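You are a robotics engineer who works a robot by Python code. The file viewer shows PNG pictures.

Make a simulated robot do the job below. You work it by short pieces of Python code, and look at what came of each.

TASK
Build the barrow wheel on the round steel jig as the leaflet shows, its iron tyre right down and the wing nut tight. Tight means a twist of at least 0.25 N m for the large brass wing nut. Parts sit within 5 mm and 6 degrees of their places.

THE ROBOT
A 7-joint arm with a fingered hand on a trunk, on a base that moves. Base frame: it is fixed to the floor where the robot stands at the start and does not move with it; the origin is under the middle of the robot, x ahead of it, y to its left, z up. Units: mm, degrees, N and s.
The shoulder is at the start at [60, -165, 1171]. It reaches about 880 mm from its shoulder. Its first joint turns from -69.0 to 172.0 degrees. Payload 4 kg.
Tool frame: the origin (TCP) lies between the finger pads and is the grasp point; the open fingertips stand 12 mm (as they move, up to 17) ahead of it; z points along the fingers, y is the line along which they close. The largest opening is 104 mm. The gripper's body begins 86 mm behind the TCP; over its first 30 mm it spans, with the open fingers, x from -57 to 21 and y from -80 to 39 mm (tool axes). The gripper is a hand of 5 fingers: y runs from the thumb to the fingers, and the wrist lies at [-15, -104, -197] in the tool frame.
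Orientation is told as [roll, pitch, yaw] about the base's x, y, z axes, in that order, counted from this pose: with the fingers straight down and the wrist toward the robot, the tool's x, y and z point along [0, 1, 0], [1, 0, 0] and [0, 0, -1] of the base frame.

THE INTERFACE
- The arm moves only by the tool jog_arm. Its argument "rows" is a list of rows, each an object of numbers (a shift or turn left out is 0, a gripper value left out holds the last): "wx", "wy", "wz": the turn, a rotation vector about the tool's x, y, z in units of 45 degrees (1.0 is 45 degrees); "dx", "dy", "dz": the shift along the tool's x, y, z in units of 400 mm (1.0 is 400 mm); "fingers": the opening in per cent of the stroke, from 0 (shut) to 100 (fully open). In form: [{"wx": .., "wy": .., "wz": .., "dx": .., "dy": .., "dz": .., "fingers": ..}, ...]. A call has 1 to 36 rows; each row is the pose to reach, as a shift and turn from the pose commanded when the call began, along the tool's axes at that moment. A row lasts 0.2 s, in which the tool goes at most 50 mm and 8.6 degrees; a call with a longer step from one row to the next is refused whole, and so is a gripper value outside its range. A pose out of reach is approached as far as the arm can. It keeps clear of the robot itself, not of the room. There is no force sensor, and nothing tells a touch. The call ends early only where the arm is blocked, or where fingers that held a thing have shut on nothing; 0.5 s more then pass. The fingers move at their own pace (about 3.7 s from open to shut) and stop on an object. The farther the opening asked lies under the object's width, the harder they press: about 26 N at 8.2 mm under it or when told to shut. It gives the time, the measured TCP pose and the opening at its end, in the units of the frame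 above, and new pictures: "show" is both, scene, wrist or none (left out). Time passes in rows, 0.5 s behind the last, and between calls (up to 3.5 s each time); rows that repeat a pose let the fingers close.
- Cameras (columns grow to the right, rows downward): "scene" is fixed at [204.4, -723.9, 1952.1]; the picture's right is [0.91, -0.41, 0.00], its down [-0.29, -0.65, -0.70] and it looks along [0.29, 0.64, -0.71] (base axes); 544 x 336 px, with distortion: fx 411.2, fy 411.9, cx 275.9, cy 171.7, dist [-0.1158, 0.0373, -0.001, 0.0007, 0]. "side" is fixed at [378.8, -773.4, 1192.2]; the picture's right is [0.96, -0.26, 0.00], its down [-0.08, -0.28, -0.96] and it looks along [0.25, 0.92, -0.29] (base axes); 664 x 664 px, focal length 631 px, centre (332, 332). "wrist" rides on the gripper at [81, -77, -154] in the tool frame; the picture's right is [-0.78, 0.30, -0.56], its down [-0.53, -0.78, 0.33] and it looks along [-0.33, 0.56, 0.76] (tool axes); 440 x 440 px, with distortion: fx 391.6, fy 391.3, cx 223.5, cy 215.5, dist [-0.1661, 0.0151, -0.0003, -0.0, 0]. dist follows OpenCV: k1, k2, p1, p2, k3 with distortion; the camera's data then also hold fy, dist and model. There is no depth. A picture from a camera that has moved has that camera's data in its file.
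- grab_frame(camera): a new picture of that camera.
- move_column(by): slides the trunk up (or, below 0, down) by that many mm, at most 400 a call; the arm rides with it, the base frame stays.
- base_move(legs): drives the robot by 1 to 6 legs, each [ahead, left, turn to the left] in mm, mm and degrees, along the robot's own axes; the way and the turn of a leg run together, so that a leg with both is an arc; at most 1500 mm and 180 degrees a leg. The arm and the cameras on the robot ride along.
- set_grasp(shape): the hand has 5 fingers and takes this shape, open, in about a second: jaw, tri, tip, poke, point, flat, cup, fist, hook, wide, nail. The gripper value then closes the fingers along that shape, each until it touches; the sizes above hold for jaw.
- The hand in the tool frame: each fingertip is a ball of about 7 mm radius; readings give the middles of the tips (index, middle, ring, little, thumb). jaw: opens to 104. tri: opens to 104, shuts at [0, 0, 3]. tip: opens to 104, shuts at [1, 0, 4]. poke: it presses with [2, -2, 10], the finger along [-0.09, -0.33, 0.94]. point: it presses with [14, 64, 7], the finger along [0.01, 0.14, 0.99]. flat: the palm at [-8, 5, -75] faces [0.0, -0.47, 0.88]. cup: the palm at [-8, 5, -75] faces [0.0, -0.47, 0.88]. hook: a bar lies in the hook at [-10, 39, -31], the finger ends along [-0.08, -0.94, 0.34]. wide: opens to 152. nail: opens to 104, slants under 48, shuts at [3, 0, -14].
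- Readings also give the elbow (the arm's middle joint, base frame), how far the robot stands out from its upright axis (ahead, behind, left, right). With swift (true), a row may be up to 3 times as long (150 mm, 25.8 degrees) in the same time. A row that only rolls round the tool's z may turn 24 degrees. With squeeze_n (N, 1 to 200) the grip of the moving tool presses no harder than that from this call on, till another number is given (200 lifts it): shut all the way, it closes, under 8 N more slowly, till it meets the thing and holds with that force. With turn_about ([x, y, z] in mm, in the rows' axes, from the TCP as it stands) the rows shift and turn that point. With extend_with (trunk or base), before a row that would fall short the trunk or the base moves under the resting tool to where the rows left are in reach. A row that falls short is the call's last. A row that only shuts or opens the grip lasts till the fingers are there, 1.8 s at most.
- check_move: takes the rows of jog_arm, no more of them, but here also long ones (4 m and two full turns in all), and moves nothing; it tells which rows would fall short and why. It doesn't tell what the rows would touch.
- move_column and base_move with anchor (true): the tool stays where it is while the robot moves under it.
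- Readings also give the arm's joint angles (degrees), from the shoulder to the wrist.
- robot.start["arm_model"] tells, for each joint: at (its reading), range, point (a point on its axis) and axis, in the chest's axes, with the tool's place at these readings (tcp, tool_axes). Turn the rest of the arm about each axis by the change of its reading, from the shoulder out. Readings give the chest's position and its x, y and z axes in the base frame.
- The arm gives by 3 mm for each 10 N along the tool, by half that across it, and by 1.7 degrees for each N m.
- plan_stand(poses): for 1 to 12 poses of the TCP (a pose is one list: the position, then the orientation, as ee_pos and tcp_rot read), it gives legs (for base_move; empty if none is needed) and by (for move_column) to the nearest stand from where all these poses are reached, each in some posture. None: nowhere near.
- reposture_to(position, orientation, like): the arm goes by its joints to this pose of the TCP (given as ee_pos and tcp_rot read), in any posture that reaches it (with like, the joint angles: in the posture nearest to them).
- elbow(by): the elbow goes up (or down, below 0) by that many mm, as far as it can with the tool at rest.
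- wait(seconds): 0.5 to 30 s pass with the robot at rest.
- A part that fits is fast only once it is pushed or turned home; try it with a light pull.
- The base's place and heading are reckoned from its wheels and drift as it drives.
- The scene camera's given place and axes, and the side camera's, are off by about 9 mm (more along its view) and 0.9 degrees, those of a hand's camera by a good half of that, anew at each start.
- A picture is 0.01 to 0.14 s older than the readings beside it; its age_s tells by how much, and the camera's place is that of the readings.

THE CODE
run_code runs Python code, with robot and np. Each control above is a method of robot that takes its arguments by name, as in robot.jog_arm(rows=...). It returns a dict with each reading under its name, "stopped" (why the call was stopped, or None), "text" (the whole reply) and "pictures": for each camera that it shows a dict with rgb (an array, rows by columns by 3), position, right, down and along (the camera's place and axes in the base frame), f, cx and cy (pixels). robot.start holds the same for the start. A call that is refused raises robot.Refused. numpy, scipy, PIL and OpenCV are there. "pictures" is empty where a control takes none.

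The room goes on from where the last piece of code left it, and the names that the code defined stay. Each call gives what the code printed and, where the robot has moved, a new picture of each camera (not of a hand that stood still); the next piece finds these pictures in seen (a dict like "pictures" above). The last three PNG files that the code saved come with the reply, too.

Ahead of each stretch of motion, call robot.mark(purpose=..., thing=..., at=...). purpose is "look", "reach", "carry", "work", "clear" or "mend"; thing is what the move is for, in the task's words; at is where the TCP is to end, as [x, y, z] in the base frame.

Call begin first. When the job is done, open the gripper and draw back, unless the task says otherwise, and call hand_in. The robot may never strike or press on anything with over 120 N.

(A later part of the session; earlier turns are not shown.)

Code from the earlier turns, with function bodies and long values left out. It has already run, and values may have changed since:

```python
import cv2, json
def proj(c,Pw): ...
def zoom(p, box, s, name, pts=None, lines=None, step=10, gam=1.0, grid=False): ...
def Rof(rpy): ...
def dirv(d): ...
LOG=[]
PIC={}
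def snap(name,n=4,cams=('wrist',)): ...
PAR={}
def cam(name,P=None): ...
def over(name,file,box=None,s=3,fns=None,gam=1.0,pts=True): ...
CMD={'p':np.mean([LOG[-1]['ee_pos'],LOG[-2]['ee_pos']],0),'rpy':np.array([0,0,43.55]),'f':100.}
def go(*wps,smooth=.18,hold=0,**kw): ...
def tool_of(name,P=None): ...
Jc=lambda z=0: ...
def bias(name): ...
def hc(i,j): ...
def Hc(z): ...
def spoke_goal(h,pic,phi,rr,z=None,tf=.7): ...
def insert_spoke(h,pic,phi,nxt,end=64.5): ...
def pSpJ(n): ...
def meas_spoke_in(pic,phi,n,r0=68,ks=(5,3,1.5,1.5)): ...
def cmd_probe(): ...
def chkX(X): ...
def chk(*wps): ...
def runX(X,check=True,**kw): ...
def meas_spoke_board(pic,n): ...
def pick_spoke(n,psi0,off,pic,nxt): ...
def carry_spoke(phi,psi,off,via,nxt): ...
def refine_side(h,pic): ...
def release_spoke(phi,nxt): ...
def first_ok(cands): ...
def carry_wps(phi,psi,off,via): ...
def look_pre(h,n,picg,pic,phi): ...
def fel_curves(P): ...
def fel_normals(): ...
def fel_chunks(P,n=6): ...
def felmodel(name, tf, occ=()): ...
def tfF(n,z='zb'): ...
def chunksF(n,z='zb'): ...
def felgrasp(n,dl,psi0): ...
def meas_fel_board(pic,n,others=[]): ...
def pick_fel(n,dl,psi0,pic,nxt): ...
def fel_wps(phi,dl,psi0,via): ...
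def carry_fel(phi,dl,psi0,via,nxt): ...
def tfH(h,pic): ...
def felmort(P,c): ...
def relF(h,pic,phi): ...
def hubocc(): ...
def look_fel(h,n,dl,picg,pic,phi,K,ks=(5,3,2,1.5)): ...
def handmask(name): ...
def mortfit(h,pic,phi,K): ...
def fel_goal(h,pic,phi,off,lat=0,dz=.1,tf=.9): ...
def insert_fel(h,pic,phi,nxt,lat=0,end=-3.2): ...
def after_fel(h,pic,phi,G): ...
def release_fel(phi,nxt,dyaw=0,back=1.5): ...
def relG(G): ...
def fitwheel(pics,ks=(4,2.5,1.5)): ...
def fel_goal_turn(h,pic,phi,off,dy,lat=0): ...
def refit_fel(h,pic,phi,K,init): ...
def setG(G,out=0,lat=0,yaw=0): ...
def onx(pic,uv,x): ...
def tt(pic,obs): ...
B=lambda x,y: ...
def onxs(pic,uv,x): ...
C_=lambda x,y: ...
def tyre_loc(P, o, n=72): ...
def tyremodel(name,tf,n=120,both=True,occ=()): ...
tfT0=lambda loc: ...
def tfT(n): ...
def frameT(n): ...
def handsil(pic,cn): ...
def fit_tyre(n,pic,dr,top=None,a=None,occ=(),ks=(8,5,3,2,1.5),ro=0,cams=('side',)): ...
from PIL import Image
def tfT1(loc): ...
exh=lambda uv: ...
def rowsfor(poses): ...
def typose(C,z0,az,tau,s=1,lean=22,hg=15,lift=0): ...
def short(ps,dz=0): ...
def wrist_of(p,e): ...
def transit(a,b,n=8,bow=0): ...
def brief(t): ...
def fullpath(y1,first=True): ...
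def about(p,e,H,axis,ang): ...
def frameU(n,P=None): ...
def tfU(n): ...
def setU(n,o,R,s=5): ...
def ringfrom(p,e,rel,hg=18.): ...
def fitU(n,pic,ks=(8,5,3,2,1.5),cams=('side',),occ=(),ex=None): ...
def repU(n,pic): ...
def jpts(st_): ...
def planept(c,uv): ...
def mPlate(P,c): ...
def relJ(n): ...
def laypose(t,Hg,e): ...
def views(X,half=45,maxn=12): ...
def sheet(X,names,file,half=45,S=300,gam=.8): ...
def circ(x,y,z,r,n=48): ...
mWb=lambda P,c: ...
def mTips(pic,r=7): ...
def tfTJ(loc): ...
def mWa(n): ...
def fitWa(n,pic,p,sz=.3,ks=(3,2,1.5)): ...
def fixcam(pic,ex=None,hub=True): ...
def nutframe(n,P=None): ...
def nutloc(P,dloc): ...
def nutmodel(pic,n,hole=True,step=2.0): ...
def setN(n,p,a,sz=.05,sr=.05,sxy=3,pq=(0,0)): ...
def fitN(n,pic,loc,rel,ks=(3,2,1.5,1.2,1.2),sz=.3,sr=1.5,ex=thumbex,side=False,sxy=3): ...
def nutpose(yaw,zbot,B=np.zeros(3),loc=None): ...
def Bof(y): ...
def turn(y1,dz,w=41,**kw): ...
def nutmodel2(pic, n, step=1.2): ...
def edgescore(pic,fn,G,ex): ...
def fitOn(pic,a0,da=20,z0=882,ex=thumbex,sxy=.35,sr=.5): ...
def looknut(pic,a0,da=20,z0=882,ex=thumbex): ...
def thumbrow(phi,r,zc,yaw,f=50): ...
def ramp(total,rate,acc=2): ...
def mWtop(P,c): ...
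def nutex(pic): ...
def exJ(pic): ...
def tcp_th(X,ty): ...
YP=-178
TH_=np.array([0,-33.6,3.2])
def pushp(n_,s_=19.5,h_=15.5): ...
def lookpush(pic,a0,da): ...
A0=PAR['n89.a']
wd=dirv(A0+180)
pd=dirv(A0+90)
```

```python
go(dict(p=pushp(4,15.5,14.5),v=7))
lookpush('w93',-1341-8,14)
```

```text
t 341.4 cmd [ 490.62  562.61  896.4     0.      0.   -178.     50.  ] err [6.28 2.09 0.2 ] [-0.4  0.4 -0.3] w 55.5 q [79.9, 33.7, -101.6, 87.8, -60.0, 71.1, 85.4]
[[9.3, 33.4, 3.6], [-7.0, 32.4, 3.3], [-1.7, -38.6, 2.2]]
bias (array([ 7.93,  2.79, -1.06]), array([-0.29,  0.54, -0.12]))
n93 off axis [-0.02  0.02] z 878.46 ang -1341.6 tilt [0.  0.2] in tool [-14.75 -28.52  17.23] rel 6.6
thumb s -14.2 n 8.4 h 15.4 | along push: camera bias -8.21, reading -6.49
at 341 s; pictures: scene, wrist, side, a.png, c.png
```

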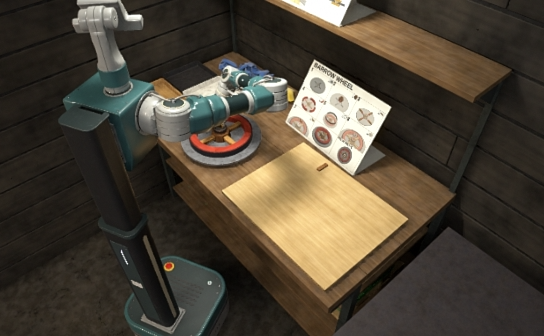

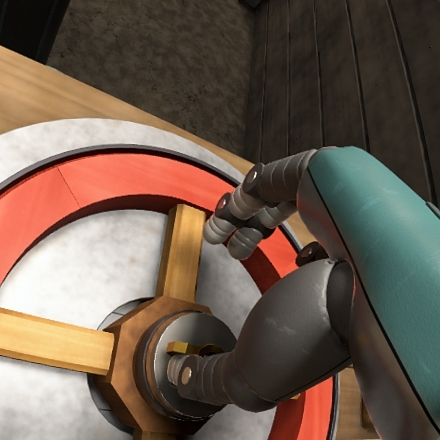

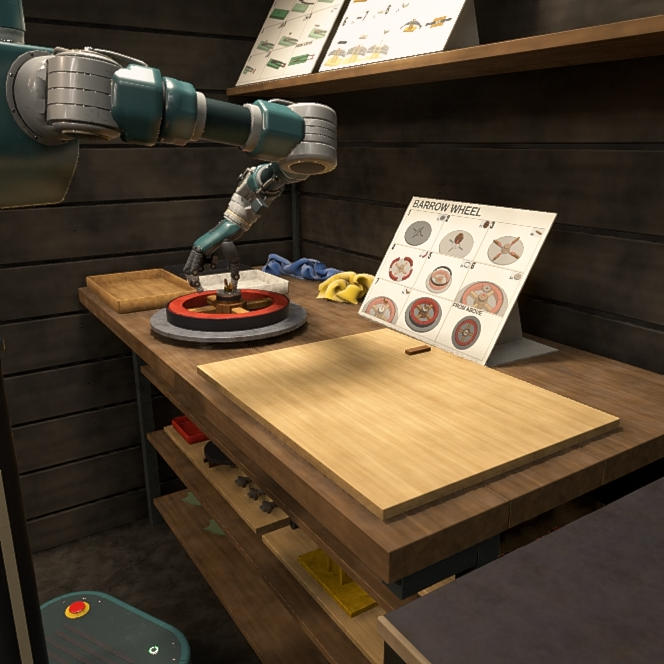

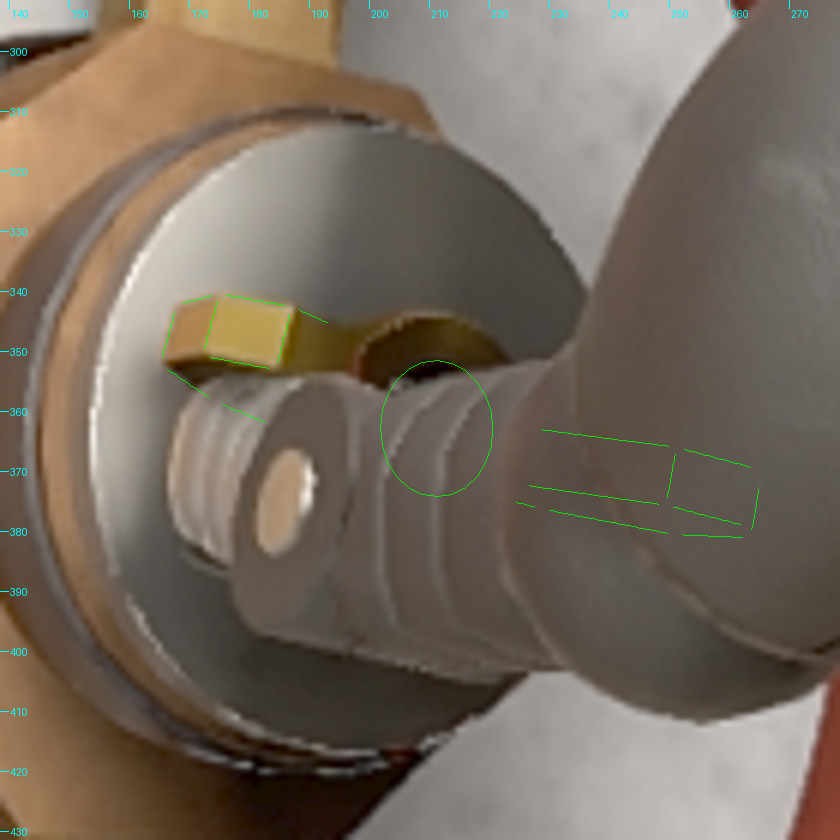

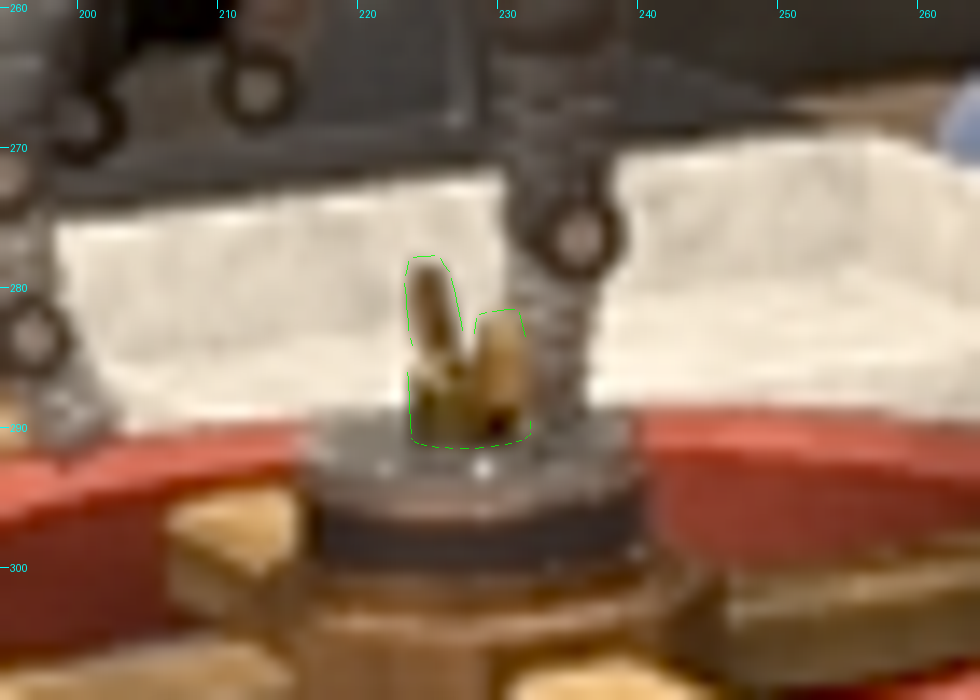

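```python
go(dict(p=pushp(-13,15.5,15),v=30),dict(p=pushp(-13,23,15),v=25),dict(p=pushp(2.5,23,15),v=10))
lookpush('w94',-1341-8,14)
```

```text
t 345.1 cmd [ 492.99  555.34  896.9     0.      0.   -178.     50.  ] err [5.01 2.96 1.4 ] [-0.5  0.4  0.1] w 56.5 q [79.9, 35.0, -101.5, 89.1, -60.1, 71.3, 85.2]
[[9.3, 33.4, 3.6], [-7.0, 32.4, 3.3], [0.2, -37.8, 2.6]]
bias (array([6.56, 3.39, 0.4 ]), array([-0.44,  0.48,  0.07]))
n94 off axis [0. 0.] z 878.50 ang -1343.0 tilt [0 0] in tool [-21.28 -27.83  19.2 ] rel 4.9
thumb s -22.4 n 7.9 h 16.9 | along push: camera bias -6.92, reading -5.33
at 345 s; pictures: scene, wrist, side, a.png, c.png
```

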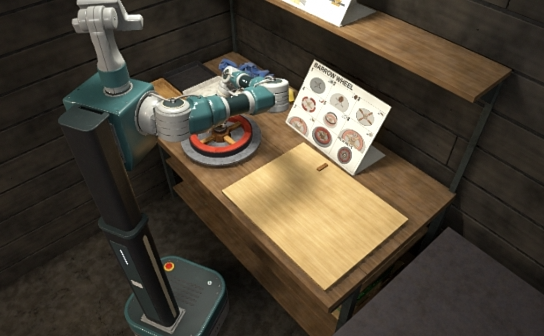

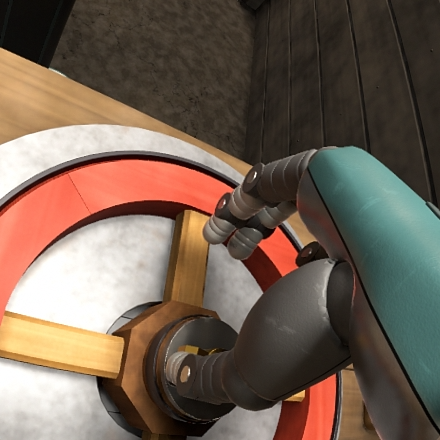

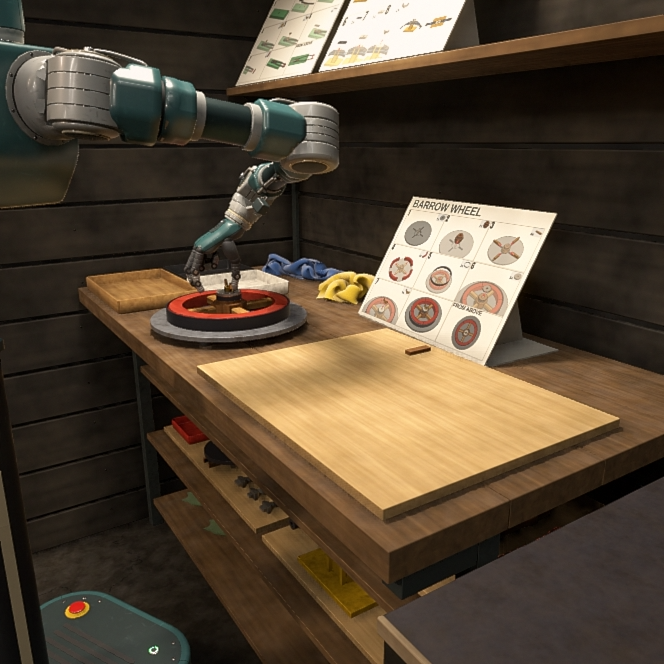

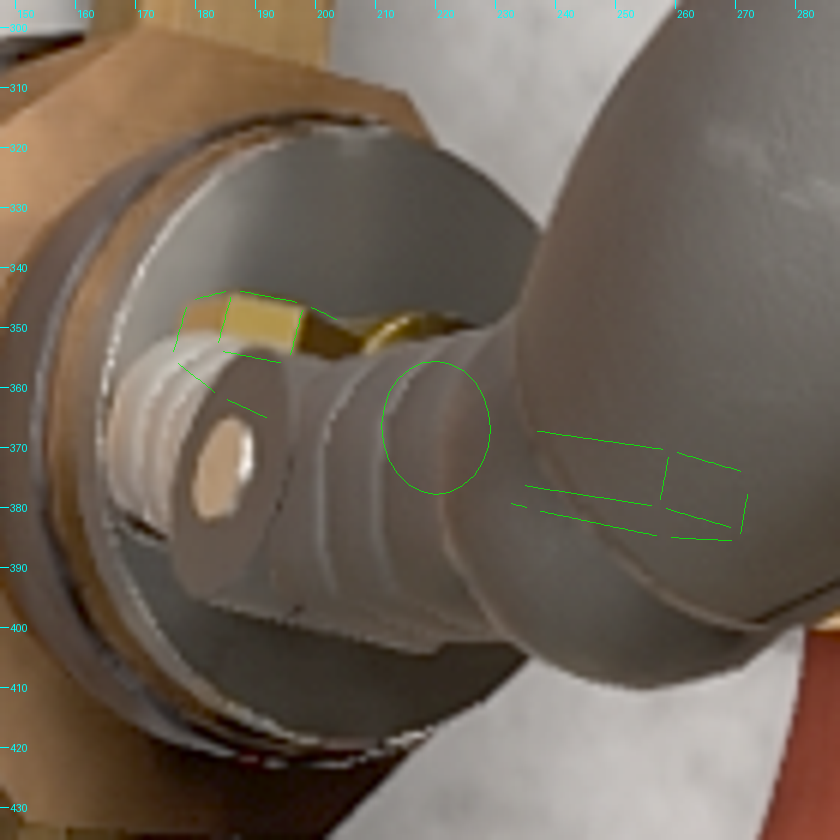

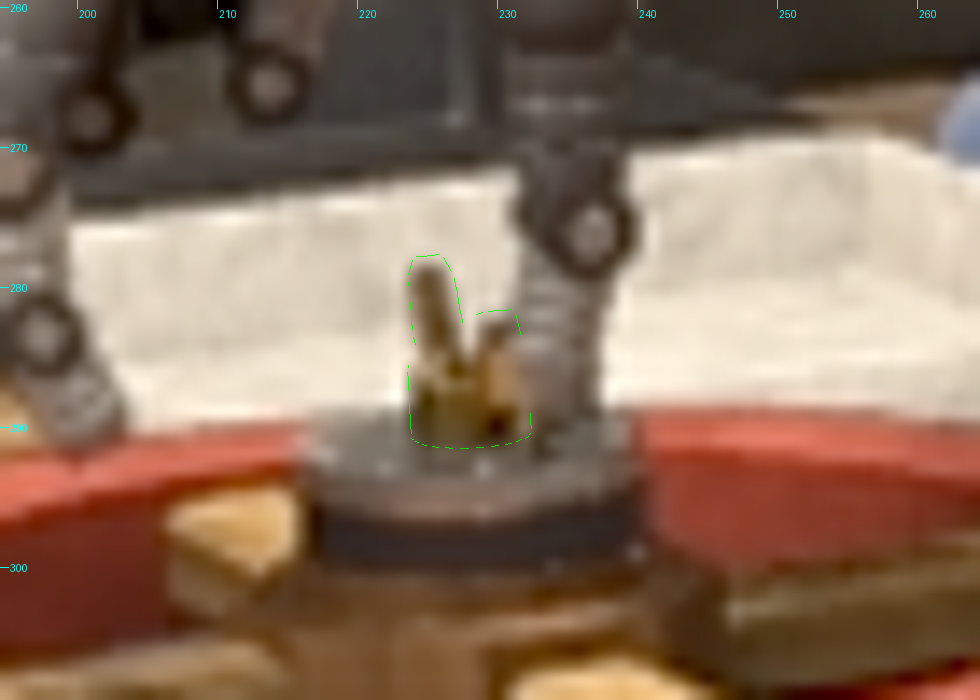

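```python
pe=np.array([545,535,1010.])
robot.mark(purpose='clear',thing='wing nut',at=list(map(float,pe)))
go(dict(p=pushp(-19,23,15.5),v=35),dict(d=[4,0,30],v=80),dict(p=pe,rpy=[0,0,-165],f=100,v=120))
snap('w95',cams=('wrist','side','scene'))
fixcam('w95',exJ('w95')); n=fitOn('w95',-1343,8,878.1,None)
zoom(PIC['w95'],(0,100,340,440),3,'a.png',gam=.8)
over('w95','b.png',(0,100,340,440),3,fns=[mPlate,tyremodel('w95',tfTJ),mWtop,nutmodel2('w95',n,.5)],gam=.8)
over('w95_side','c.png',(140,255,320,355),6,fns=[tyremodel('w95_side',tfTJ)],gam=.7)
```

```text
t 349.2 cmd [ 545.  535. 1010.    0.    0. -165.  100.] err [0.9 1.2 0.5] [0. 0. 0.] w 97.5 q [89.7, 37.5, -96.6, 86.7, -54.0, 92.0, 76.0]
bias (array([ 1.32,  1.77, -0.33]), array([-0.12, -0.06, -0.1 ]))
n95 off axis [0.13 0.18] z 877.82 ang -1342.8 tilt [ 0.3 -0. ] in tool [-47.77   7.22 131.97] rel -7.7
at 351 s; pictures: scene, wrist, side, a.png, b.png, c.png
```

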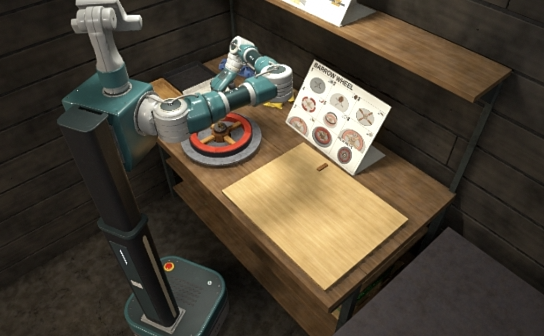

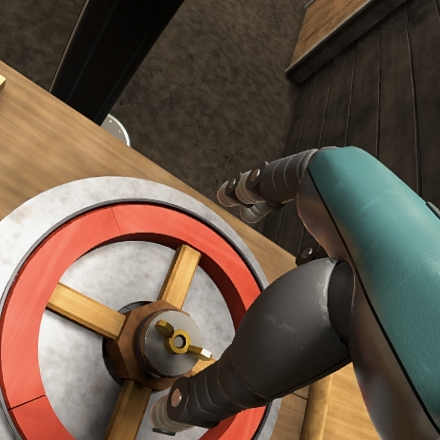

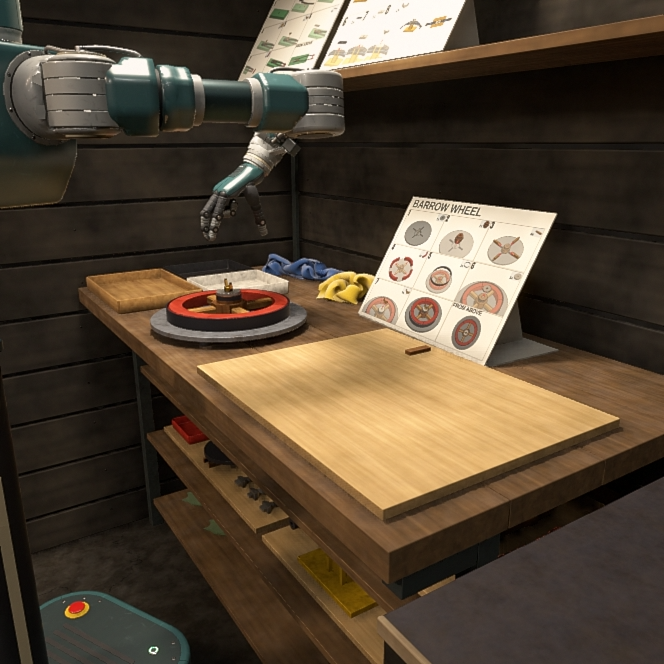

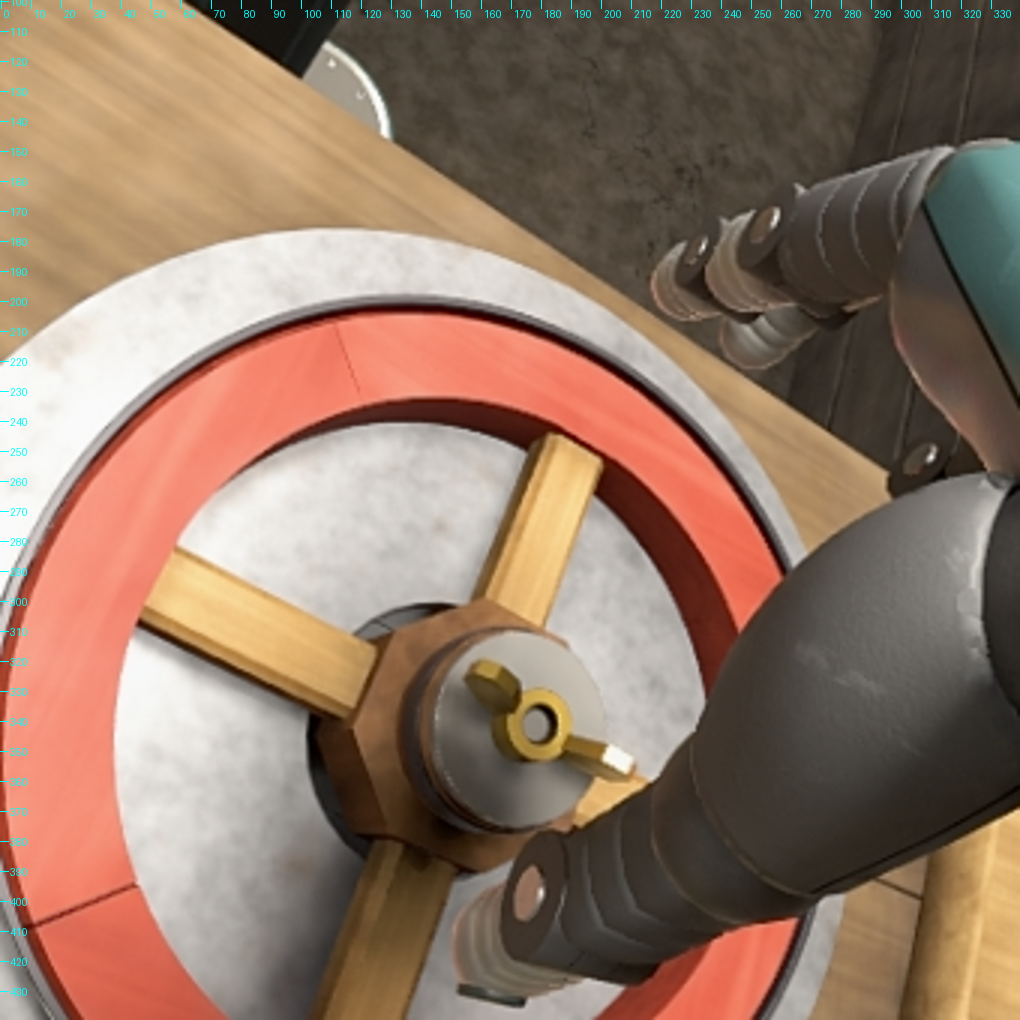

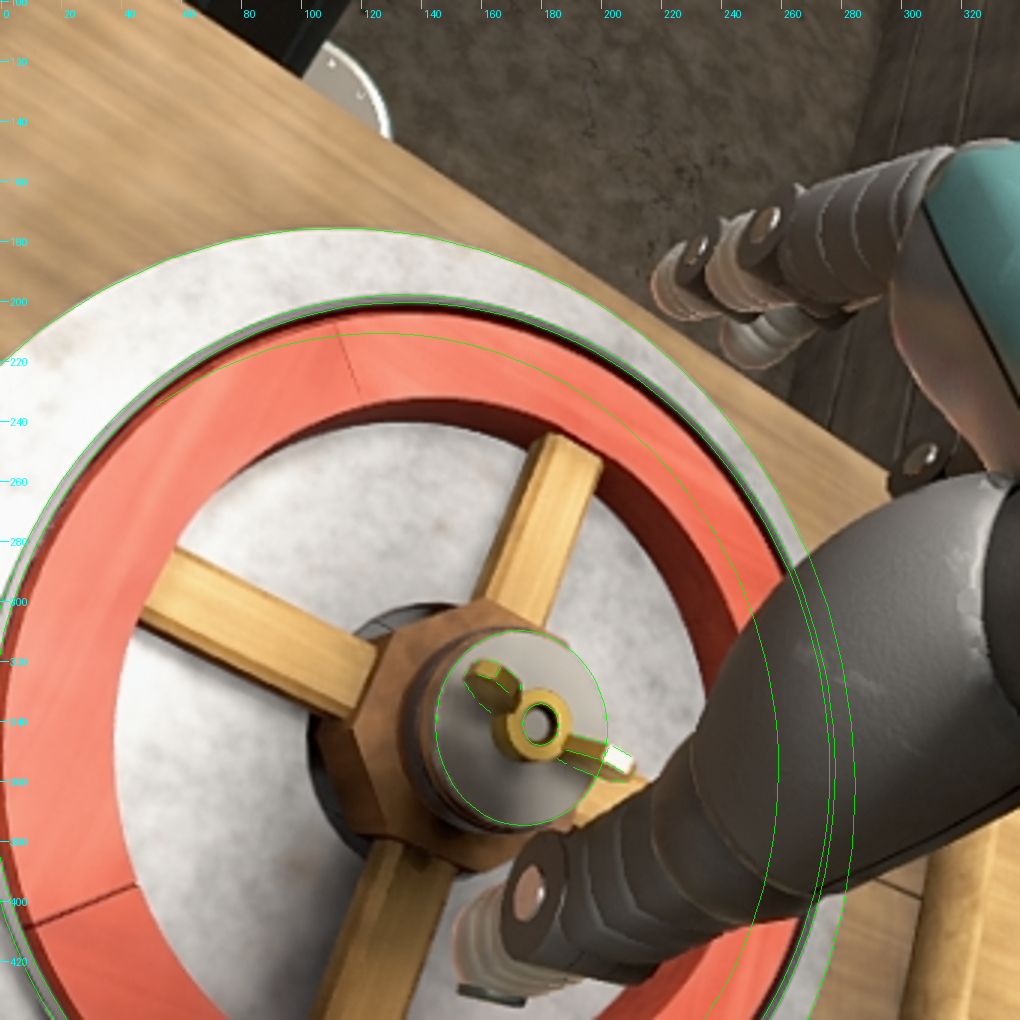

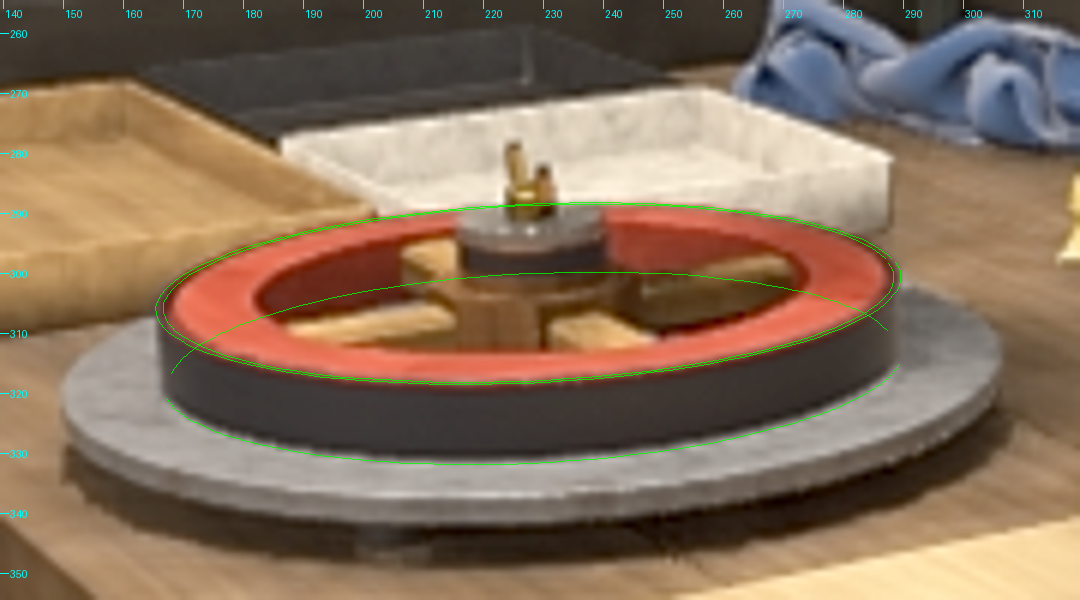

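```python
a_=PIC['s0_side']['rgb']; b_=PIC['w95_side']['rgb']
Image.fromarray(np.concatenate([a_,b_],1)).save('a.png')
for nm,box in dict(leaflet=(380,200,540,330),shelf=(250,0,480,55),cloth_y=(315,270,372,305),cloth_b=(262,252,335,282),tray=(85,268,160,305),jig=(148,331,300,350),lower=(170,410,300,540)).items():
    f_=lambda im: im[box[1]:box[3],box[0]:box[2]].mean(2).astype(np.float32)
    print(nm,np.round(cv2.phaseCorrelate(f_(a_),f_(b_))[0],2))
```

```text
leaflet [-0.02  0.46]
shelf [-0.01  0.  ]
cloth_y [-0.03 -0.06]
cloth_b [ 0.72 -0.03]
tray [ 0.54 -0.03]
jig [-0.12  0.  ]
lower [0.56 0.54]
at 351 s; pictures: a.png
```

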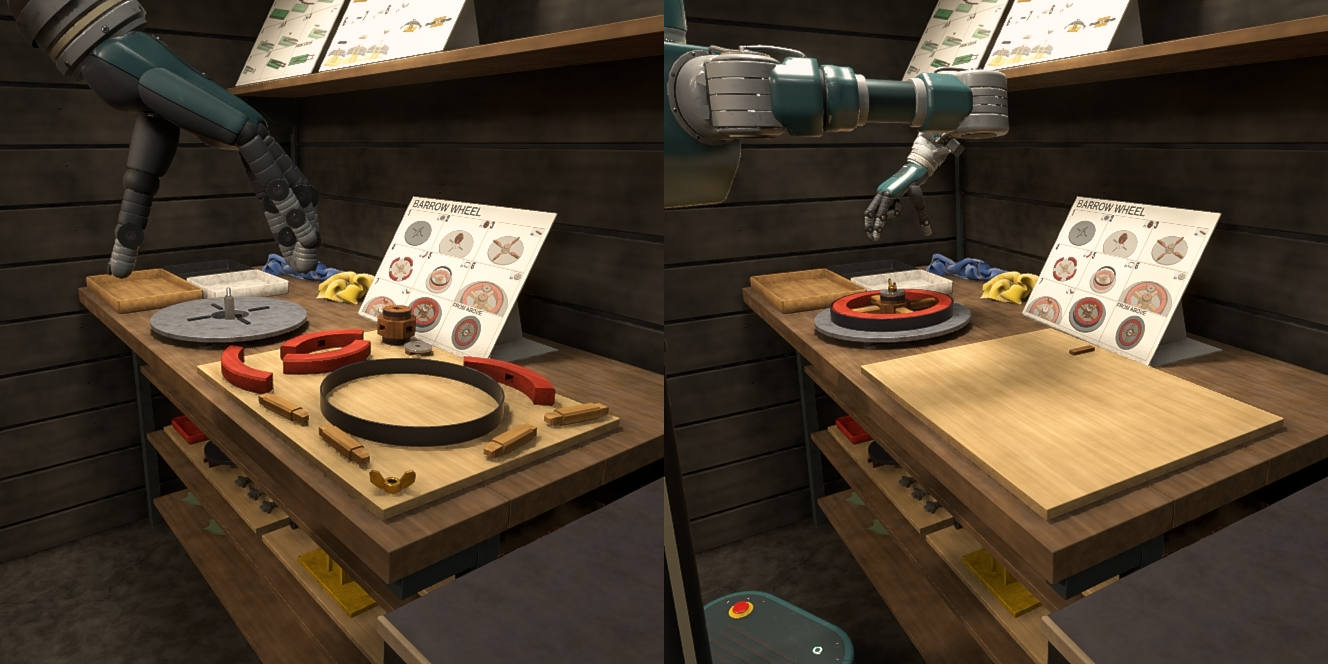

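Request:
hand_in()

```text
Handed in.
```

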